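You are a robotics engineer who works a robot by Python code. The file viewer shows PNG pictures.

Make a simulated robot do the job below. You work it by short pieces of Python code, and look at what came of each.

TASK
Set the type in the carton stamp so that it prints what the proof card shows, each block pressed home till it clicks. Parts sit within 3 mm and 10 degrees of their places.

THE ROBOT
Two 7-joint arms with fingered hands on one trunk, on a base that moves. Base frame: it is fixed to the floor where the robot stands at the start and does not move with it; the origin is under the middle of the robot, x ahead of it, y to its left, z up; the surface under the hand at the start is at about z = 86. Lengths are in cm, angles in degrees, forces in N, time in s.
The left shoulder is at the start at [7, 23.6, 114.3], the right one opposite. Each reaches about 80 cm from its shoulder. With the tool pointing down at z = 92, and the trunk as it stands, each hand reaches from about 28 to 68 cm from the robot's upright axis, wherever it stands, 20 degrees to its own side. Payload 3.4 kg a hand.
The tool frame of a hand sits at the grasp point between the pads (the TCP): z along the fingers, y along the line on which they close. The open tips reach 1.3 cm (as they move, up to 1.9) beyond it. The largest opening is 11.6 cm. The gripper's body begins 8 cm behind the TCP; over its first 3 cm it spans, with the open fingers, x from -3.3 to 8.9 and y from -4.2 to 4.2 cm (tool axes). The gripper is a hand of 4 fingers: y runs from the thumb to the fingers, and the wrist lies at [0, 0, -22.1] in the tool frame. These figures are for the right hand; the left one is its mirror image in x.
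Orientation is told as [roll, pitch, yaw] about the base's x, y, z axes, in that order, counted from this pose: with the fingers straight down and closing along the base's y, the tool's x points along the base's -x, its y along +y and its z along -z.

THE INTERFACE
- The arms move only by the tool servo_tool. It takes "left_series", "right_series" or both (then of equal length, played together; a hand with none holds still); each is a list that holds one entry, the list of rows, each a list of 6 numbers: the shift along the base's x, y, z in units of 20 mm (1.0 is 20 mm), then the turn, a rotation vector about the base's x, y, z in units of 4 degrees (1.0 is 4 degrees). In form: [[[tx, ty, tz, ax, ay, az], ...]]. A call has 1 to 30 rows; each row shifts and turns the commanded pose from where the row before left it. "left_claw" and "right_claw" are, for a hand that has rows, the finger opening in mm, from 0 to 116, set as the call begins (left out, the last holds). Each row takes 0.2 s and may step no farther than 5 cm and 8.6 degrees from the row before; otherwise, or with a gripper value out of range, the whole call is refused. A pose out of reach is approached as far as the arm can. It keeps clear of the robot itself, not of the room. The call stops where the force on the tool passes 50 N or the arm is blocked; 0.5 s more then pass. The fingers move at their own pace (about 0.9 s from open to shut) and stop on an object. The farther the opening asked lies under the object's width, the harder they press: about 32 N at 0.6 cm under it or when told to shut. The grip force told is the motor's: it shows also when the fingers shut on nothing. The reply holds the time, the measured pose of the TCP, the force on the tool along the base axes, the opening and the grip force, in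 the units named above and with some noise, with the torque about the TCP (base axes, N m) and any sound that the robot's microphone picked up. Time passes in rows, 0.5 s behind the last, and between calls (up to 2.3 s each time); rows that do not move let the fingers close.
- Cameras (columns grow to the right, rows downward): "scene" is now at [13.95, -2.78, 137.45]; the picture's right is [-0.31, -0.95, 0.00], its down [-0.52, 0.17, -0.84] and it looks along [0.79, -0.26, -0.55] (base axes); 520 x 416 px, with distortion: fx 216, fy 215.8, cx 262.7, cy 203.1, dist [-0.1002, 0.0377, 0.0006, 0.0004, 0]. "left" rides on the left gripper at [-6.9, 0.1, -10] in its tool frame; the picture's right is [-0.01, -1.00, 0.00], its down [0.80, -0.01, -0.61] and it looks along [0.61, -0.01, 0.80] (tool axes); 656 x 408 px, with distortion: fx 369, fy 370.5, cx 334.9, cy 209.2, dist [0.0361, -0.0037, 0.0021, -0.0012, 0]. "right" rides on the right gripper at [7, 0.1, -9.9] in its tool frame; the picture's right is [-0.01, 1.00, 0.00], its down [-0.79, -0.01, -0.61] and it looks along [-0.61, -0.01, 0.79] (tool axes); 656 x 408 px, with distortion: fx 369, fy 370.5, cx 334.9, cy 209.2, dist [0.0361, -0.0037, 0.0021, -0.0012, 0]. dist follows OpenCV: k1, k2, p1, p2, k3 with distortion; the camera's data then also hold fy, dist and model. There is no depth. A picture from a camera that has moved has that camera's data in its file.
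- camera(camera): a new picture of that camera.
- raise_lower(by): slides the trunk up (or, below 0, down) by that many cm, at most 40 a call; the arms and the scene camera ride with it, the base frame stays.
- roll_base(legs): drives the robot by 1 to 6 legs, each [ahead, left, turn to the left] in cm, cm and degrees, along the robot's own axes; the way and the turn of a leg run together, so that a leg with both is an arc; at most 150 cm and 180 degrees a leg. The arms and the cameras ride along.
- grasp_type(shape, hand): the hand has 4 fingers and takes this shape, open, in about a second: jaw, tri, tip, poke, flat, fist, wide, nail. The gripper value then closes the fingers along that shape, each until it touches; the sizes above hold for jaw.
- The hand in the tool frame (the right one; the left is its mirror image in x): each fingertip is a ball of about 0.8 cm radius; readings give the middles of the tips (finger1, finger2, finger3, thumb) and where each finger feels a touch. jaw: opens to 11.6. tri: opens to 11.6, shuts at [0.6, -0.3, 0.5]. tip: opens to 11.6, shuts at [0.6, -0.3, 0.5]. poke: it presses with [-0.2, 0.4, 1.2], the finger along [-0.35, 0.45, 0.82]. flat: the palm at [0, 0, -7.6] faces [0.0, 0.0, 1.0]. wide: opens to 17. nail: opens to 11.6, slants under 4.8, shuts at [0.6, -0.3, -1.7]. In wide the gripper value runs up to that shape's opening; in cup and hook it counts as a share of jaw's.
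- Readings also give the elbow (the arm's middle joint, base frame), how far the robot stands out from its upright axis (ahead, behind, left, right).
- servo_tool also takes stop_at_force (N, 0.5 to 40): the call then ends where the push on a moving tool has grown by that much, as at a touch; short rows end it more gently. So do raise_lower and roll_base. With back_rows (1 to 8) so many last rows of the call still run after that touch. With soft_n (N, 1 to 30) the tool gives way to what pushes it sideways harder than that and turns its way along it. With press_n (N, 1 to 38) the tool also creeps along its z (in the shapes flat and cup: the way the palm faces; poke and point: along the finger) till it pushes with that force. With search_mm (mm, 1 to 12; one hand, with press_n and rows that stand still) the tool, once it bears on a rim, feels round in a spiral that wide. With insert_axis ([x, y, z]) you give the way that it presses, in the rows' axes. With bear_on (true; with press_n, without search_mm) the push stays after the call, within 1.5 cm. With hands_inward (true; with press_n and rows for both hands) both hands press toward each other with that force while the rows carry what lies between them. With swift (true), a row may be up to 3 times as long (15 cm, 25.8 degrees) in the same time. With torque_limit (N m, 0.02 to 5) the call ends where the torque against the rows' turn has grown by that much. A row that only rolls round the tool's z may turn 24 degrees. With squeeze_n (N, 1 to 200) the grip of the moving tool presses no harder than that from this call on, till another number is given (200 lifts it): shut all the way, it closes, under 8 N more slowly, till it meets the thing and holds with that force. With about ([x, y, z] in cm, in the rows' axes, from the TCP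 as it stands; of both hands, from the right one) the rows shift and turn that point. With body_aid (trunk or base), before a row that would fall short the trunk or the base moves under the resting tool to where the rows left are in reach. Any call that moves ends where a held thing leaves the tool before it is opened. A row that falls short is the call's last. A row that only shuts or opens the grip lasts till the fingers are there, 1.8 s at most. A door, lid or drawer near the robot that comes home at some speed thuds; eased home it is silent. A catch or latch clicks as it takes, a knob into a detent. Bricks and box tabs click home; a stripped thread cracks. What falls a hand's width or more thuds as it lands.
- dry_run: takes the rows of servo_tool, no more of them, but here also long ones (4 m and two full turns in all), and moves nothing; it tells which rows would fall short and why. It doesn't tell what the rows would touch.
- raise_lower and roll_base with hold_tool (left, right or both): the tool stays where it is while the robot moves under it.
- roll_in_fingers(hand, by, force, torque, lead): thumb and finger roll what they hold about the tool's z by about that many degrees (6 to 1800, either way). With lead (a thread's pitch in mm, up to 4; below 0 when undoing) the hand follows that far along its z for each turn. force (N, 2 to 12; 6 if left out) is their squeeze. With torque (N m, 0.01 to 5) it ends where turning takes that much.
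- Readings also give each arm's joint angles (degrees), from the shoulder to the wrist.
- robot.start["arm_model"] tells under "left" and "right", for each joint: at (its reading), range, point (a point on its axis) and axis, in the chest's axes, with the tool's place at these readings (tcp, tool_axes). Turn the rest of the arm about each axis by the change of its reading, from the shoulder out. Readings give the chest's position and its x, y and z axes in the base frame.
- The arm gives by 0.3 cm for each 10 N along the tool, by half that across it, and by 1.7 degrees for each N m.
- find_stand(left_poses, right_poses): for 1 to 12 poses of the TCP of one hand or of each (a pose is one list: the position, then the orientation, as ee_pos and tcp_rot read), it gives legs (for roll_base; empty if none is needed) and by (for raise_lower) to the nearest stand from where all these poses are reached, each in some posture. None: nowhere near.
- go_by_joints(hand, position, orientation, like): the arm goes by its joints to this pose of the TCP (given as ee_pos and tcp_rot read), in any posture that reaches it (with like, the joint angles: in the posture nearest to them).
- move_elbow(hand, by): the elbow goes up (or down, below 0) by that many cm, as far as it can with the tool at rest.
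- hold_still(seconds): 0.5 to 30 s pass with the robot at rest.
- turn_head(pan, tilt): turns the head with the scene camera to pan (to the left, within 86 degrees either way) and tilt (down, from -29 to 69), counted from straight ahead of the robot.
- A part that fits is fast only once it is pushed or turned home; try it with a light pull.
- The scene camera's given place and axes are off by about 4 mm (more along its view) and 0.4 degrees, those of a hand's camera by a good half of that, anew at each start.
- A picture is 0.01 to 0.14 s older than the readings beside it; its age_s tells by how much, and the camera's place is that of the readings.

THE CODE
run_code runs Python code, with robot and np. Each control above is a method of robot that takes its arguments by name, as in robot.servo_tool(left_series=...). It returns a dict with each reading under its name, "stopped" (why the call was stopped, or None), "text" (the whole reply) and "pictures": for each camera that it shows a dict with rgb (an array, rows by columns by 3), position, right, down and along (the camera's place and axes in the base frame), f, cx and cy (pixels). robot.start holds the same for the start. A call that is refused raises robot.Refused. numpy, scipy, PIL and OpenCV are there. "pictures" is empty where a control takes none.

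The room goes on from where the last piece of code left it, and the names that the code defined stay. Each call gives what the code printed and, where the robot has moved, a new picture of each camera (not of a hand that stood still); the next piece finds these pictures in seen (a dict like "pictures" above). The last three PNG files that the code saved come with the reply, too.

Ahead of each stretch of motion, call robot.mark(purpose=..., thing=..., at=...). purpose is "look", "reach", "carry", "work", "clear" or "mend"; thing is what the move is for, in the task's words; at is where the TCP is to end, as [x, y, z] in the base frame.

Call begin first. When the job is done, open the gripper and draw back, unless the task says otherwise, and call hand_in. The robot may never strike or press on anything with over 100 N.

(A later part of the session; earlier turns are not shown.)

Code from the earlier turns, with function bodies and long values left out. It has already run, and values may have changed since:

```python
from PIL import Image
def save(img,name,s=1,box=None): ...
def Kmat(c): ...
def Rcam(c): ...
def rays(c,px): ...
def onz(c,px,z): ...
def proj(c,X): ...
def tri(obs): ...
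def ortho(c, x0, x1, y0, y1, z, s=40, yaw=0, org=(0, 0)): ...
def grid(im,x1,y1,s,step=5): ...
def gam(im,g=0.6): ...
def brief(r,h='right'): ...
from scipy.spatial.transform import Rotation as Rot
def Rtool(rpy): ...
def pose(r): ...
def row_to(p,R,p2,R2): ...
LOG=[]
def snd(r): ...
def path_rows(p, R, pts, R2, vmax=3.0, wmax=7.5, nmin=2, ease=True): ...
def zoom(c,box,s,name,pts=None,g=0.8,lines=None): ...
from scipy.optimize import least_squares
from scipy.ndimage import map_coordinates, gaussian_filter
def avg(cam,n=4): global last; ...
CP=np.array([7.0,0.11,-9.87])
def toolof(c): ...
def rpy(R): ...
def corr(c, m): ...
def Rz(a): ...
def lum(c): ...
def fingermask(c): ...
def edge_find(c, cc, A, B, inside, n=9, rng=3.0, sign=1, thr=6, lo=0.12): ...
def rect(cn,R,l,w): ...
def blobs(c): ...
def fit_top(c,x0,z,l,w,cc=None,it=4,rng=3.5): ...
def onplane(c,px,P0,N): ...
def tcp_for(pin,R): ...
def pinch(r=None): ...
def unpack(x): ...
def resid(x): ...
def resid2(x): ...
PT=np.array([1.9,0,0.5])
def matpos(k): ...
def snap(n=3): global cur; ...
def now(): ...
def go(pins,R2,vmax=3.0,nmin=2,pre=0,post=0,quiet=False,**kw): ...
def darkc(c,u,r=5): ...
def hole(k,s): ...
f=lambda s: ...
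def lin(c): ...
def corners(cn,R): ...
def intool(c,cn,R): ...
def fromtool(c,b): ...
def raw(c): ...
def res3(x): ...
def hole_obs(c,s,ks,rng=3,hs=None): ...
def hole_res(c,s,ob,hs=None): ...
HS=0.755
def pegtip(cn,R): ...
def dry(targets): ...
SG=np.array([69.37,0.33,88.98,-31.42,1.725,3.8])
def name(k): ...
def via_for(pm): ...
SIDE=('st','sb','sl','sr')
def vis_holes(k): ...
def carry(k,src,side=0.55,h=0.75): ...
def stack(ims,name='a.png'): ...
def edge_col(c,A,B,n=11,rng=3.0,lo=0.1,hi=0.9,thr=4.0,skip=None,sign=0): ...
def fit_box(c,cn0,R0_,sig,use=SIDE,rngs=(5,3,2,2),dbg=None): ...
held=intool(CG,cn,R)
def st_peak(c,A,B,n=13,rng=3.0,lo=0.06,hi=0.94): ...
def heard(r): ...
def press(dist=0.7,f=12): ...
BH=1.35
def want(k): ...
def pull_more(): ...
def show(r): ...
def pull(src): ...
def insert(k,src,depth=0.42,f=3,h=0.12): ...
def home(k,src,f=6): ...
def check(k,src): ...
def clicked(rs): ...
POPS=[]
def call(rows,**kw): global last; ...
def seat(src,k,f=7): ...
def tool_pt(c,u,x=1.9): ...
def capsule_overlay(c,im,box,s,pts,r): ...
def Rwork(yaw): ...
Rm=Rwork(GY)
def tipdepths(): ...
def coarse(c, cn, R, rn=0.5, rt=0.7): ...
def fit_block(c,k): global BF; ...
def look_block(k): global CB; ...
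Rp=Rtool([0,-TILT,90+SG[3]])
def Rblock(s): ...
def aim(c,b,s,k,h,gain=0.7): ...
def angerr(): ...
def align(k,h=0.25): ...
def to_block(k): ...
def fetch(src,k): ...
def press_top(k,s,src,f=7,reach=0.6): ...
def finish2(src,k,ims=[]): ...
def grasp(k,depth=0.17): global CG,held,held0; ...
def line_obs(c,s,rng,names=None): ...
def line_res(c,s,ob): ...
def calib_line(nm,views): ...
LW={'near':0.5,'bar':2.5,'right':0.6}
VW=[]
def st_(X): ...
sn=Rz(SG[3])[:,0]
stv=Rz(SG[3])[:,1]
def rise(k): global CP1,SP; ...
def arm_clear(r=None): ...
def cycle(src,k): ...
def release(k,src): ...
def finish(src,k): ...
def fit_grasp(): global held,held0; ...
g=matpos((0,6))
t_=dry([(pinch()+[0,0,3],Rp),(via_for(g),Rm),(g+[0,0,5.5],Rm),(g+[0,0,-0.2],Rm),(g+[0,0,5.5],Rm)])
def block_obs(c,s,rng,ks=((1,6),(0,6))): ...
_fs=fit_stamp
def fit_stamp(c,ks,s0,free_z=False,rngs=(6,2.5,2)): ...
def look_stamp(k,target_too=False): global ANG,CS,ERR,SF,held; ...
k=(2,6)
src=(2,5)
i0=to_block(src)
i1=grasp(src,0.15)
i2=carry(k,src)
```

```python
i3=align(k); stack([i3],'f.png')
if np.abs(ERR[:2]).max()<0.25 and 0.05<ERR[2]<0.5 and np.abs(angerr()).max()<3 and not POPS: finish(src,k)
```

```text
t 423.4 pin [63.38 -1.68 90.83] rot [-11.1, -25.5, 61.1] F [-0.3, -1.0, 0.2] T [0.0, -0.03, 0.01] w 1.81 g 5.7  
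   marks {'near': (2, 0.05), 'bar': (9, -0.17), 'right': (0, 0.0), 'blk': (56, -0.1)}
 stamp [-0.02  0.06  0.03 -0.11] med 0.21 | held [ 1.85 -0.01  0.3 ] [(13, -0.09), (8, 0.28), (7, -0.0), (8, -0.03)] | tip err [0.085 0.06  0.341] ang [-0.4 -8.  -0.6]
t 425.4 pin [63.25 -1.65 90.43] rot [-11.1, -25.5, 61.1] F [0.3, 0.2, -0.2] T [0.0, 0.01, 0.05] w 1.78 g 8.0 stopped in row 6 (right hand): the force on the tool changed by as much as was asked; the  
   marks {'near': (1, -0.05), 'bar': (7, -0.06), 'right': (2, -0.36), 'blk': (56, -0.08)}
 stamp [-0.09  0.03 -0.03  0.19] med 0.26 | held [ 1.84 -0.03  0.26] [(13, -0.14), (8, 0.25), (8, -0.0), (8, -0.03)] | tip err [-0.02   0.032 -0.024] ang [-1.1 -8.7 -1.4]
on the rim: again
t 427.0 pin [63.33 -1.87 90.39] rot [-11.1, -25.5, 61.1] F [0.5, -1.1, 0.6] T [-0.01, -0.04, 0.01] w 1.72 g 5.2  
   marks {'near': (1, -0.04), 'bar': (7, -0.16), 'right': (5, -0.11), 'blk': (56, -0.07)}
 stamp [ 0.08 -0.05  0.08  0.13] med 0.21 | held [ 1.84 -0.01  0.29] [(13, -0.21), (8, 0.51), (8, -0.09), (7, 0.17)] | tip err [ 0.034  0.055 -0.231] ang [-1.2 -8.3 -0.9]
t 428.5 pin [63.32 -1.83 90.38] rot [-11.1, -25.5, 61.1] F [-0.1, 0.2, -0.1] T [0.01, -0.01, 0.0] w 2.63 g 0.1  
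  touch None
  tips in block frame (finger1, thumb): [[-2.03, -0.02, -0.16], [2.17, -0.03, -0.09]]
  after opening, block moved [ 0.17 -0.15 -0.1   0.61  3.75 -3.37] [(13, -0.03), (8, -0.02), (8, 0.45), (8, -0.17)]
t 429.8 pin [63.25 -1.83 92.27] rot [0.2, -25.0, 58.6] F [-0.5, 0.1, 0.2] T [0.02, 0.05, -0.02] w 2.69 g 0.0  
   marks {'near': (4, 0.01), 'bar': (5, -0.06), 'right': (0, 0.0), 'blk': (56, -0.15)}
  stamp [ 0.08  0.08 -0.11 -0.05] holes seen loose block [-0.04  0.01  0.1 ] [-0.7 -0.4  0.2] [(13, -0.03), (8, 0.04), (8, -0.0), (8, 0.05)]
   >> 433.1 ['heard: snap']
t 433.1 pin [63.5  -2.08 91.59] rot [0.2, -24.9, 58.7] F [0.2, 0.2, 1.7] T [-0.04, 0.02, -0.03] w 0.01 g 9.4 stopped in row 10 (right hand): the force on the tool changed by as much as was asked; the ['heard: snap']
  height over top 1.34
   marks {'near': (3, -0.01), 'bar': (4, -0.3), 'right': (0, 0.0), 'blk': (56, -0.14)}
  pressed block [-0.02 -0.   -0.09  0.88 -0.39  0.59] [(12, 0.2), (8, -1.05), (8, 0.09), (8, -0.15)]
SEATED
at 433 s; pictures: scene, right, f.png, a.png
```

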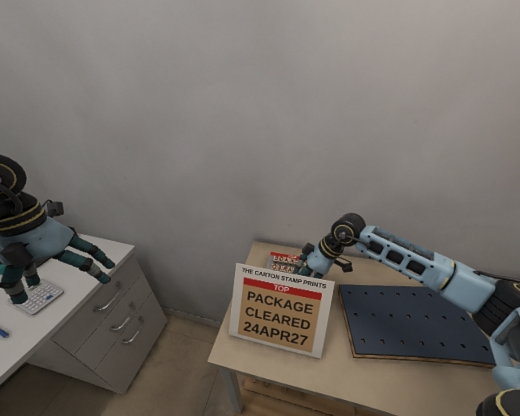

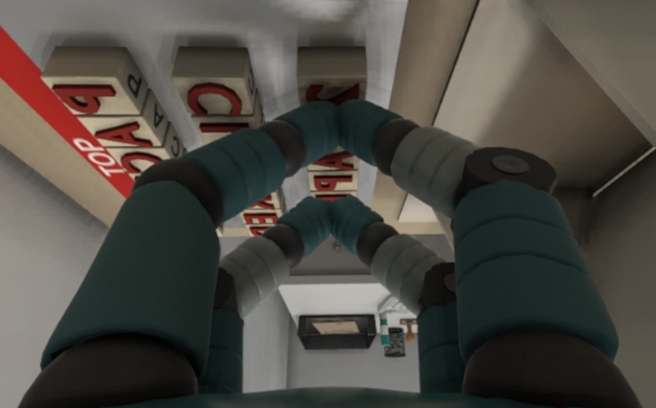

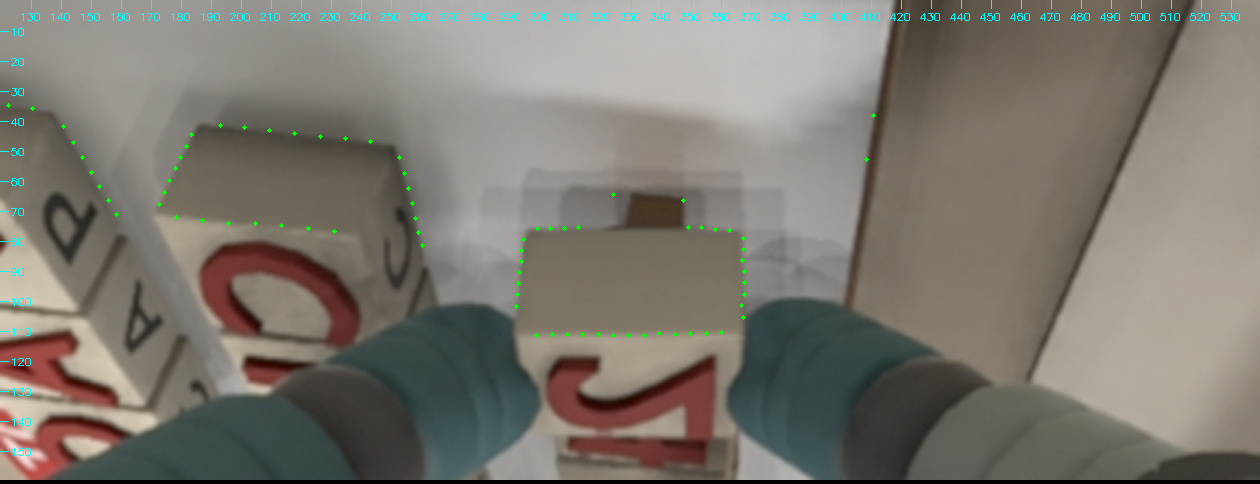

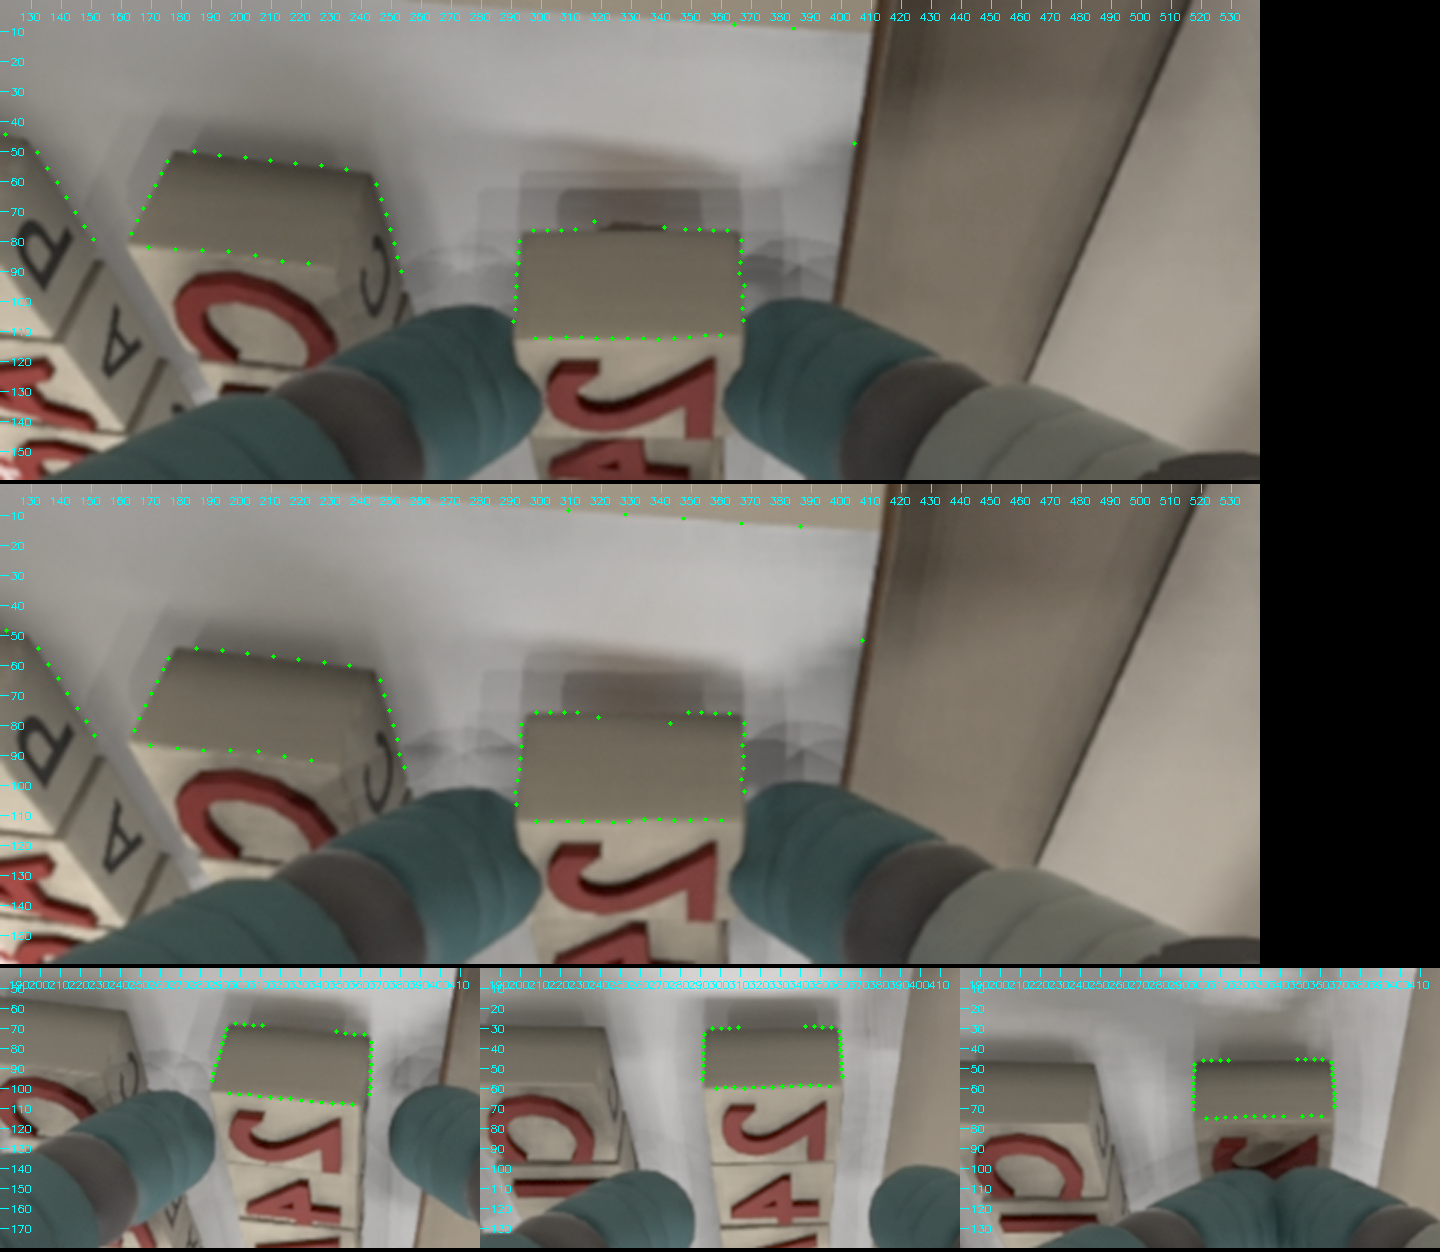

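```python
Rv=Rtool([0,-8,90+SG[3]])
cam=SG[:3]+Rz(SG[3])@np.array([0.3,-14.5,16.0]); tcpv=cam-Rv@CP
robot.mark(purpose='clear',thing='carton stamp',at=list(tcpv))
p=pinch()
go([p+[0,0,1.2],p+[0,0,2.8]+2.5*sn],Rp,vmax=1.6)
go([tcpv+Rv@PT],Rv,vmax=1.6,right_claw=116)
F1=snap(8); print(arm_clear())
print([(r_['time'],heard(r_)[0][7:]) for r_ in LOG if heard(r_)])
save(gam(F1['rgb'],0.75),'a.png',2)
sF=SG.copy()
im=ortho(F1,-6.5,8.5,-8.5,8.5,SG[2]+BH+0.1,s=60,yaw=SG[3],org=SG[:2]); Image.fromarray(gam(im[:,::-1].copy(),0.75)).save('b.png')
```

```text
t 434.4 pin [65.65 -3.22 94.43] rot [0.2, -25.0, 58.6] F [0.7, -0.9, 0.7] T [-0.02, 0.0, -0.01] w 0.01 g 12.9  
t 435.6 pin [65.7  -6.76 95.27] rot [-0.2, -8.4, 58.3] F [0.8, -0.1, 0.0] T [-0.01, -0.01, -0.02] w 11.56 g 0.0  
(15.6, array([ 36.73, -19.79, 113.7 ]), array([ 64.9,  -7.9, 117.9]))
[(26.8, 'snap'), (45.7, 'snap'), (62.1, 'snap'), (79.4, 'snap'), (80.9, 'pop'), (85.1, 'snap'), (87.9, 'pop'), (91.9, 'snap'), (114.5, 'snap'), (116.6, 'pop'), (119.6, 'snap'), (133.0, 'snap'), (147.5, 'snap'), (164.7, 'snap'), (166.2, 'pop'), (171.2, 'snap'), (190.0, 'snap'), (206.2, 'snap'), (228.3, 'snap'), (247.0, 'snap'), (263.3, 'snap'), (284.6, 'snap'), (308.7, 'snap'), (328.0, 'snap'), (347.8, 'snap'), (368.0, 'snap'), (389.8, 'snap'), (411.4, 'snap'), (433.1, 'snap')]
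at 436 s; pictures: scene, right, a.png, b.png
```

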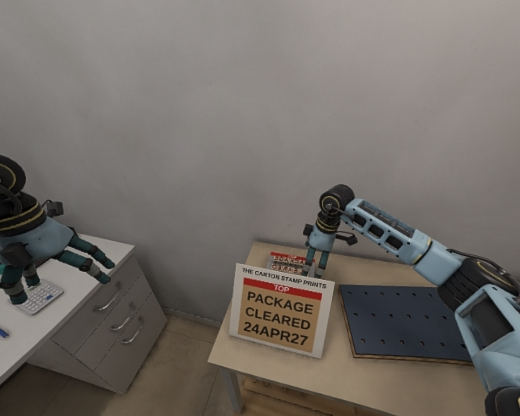

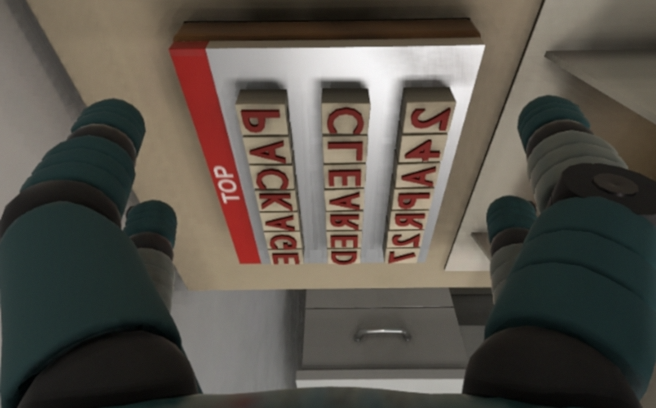

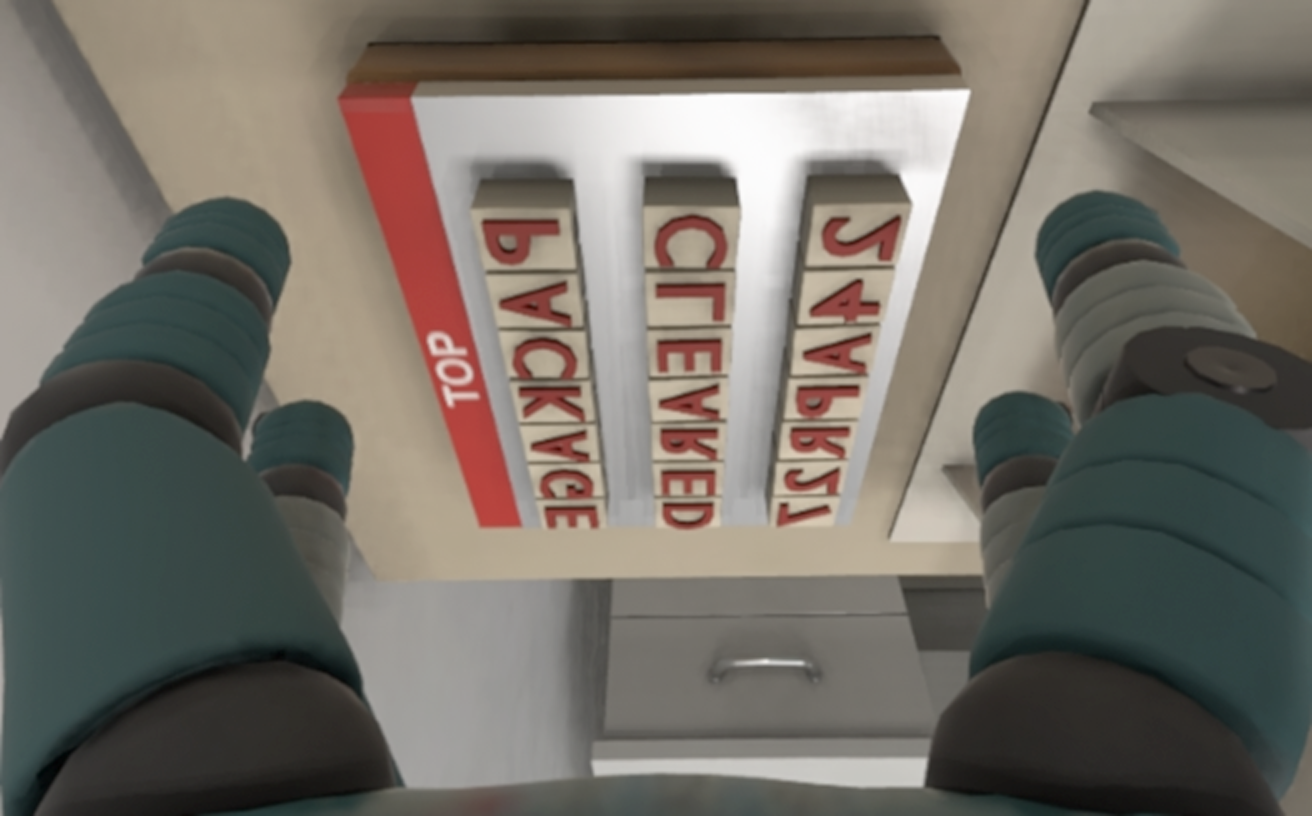

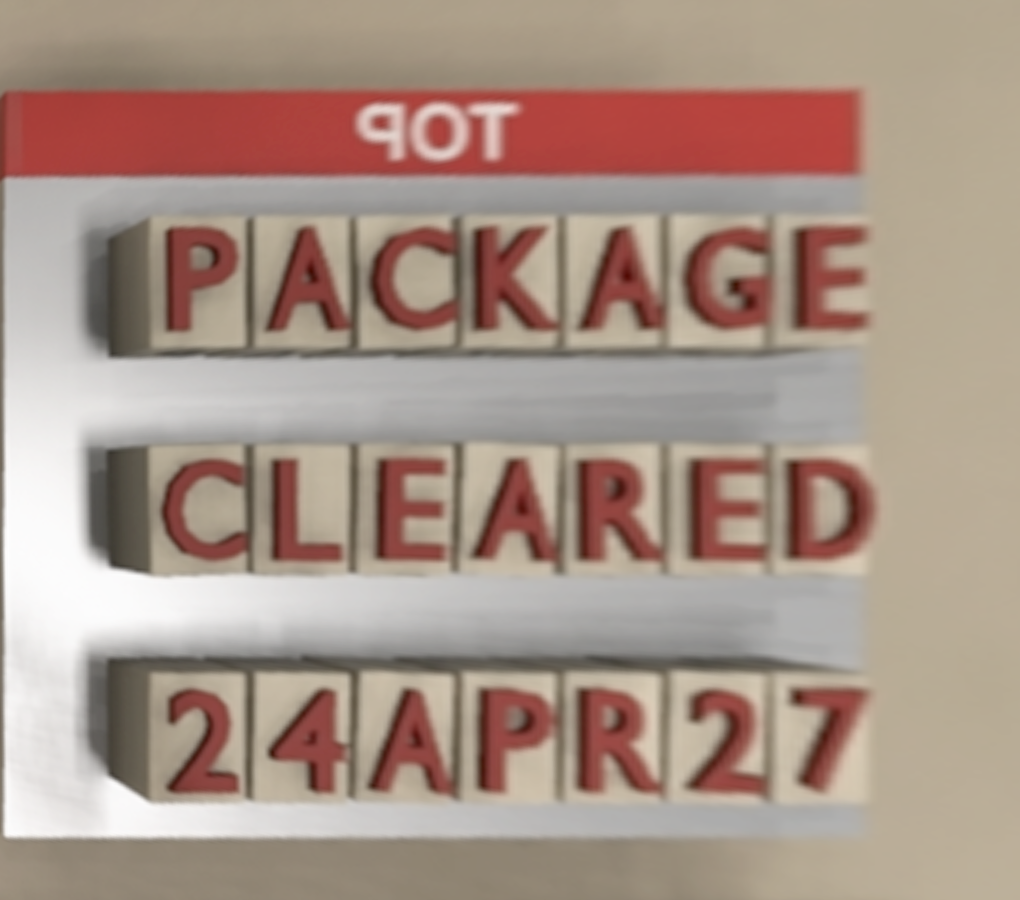

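```python
Ln=lum(F1); Rr=Rz(SG[3]); res=np.zeros((3,7))
for i in range(3):
    for j in range(7):
        cn=hole((i,j),SG)+[0,0,BH]; ts=np.arange(-1.1,-0.55,0.005); vals=[]
        for n_ in (-0.98,-0.9,0.9,0.98):
            u=proj(F1,cn+np.outer(ts,Rr[:,1])+n_*Rr[:,0]); vals.append(map_coordinates(Ln,u.T[::-1],order=3))
        g=np.gradient(gaussian_filter(np.mean(vals,0),4)); res[i,j]=ts[g.argmax()]+0.8
print(res.round(2))
J,I=np.meshgrid(range(7),range(3)); A=np.c_[np.ones(21),I.ravel(),J.ravel()]
dev=res.ravel()-A@np.linalg.lstsq(A,res.ravel(),rcond=None)[0]; print('edge off the regular grid (cm); a proud block would show about +0.1:\n',dev.reshape(3,7).round(2))
if np.abs(dev).max()<0.06:
    tg=pinch()-10*stv+[0,0,8]
    robot.mark(purpose='clear',thing='carton stamp',at=list(tcp_for(tg,Rv)))
    r=go([tg],Rv,vmax=3.0); print(heard(r))
```

```text
[[0.18 0.14 0.13 0.11 0.09 0.07 0.05]
 [0.16 0.15 0.13 0.1  0.08 0.06 0.04]
 [0.17 0.14 0.11 0.1  0.09 0.06 0.04]]
edge off the regular grid (cm); a proud block would show about +0.1:
 [[ 0.01 -0.01  0.    0.   -0.   -0.    0.  ]
 [-0.    0.    0.   -0.   -0.   -0.   -0.01]
 [ 0.   -0.   -0.01  0.    0.01  0.    0.  ]]
t 437.4 pin [ 60.64 -14.9  103.01] rot [0.0, -7.8, 58.3] F [0.4, 0.8, 0.1] T [0.0, 0.0, -0.02] w 11.56 g 0.0  
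[]
at 437 s; pictures: scene, right
```

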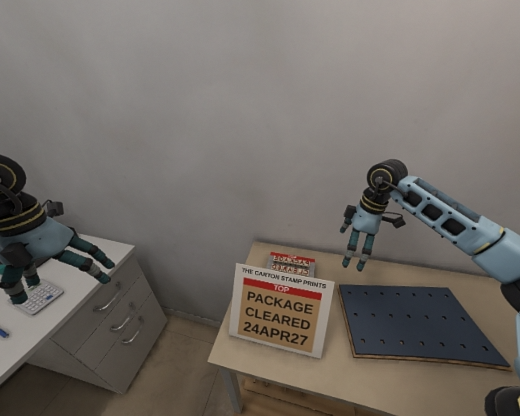

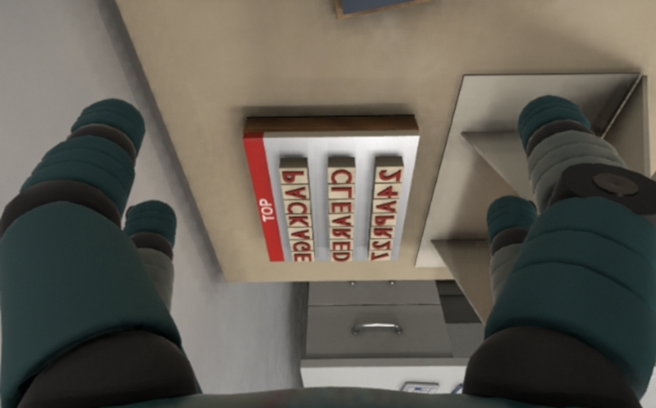

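Request:
hand_in()

```text
Handed in.
```

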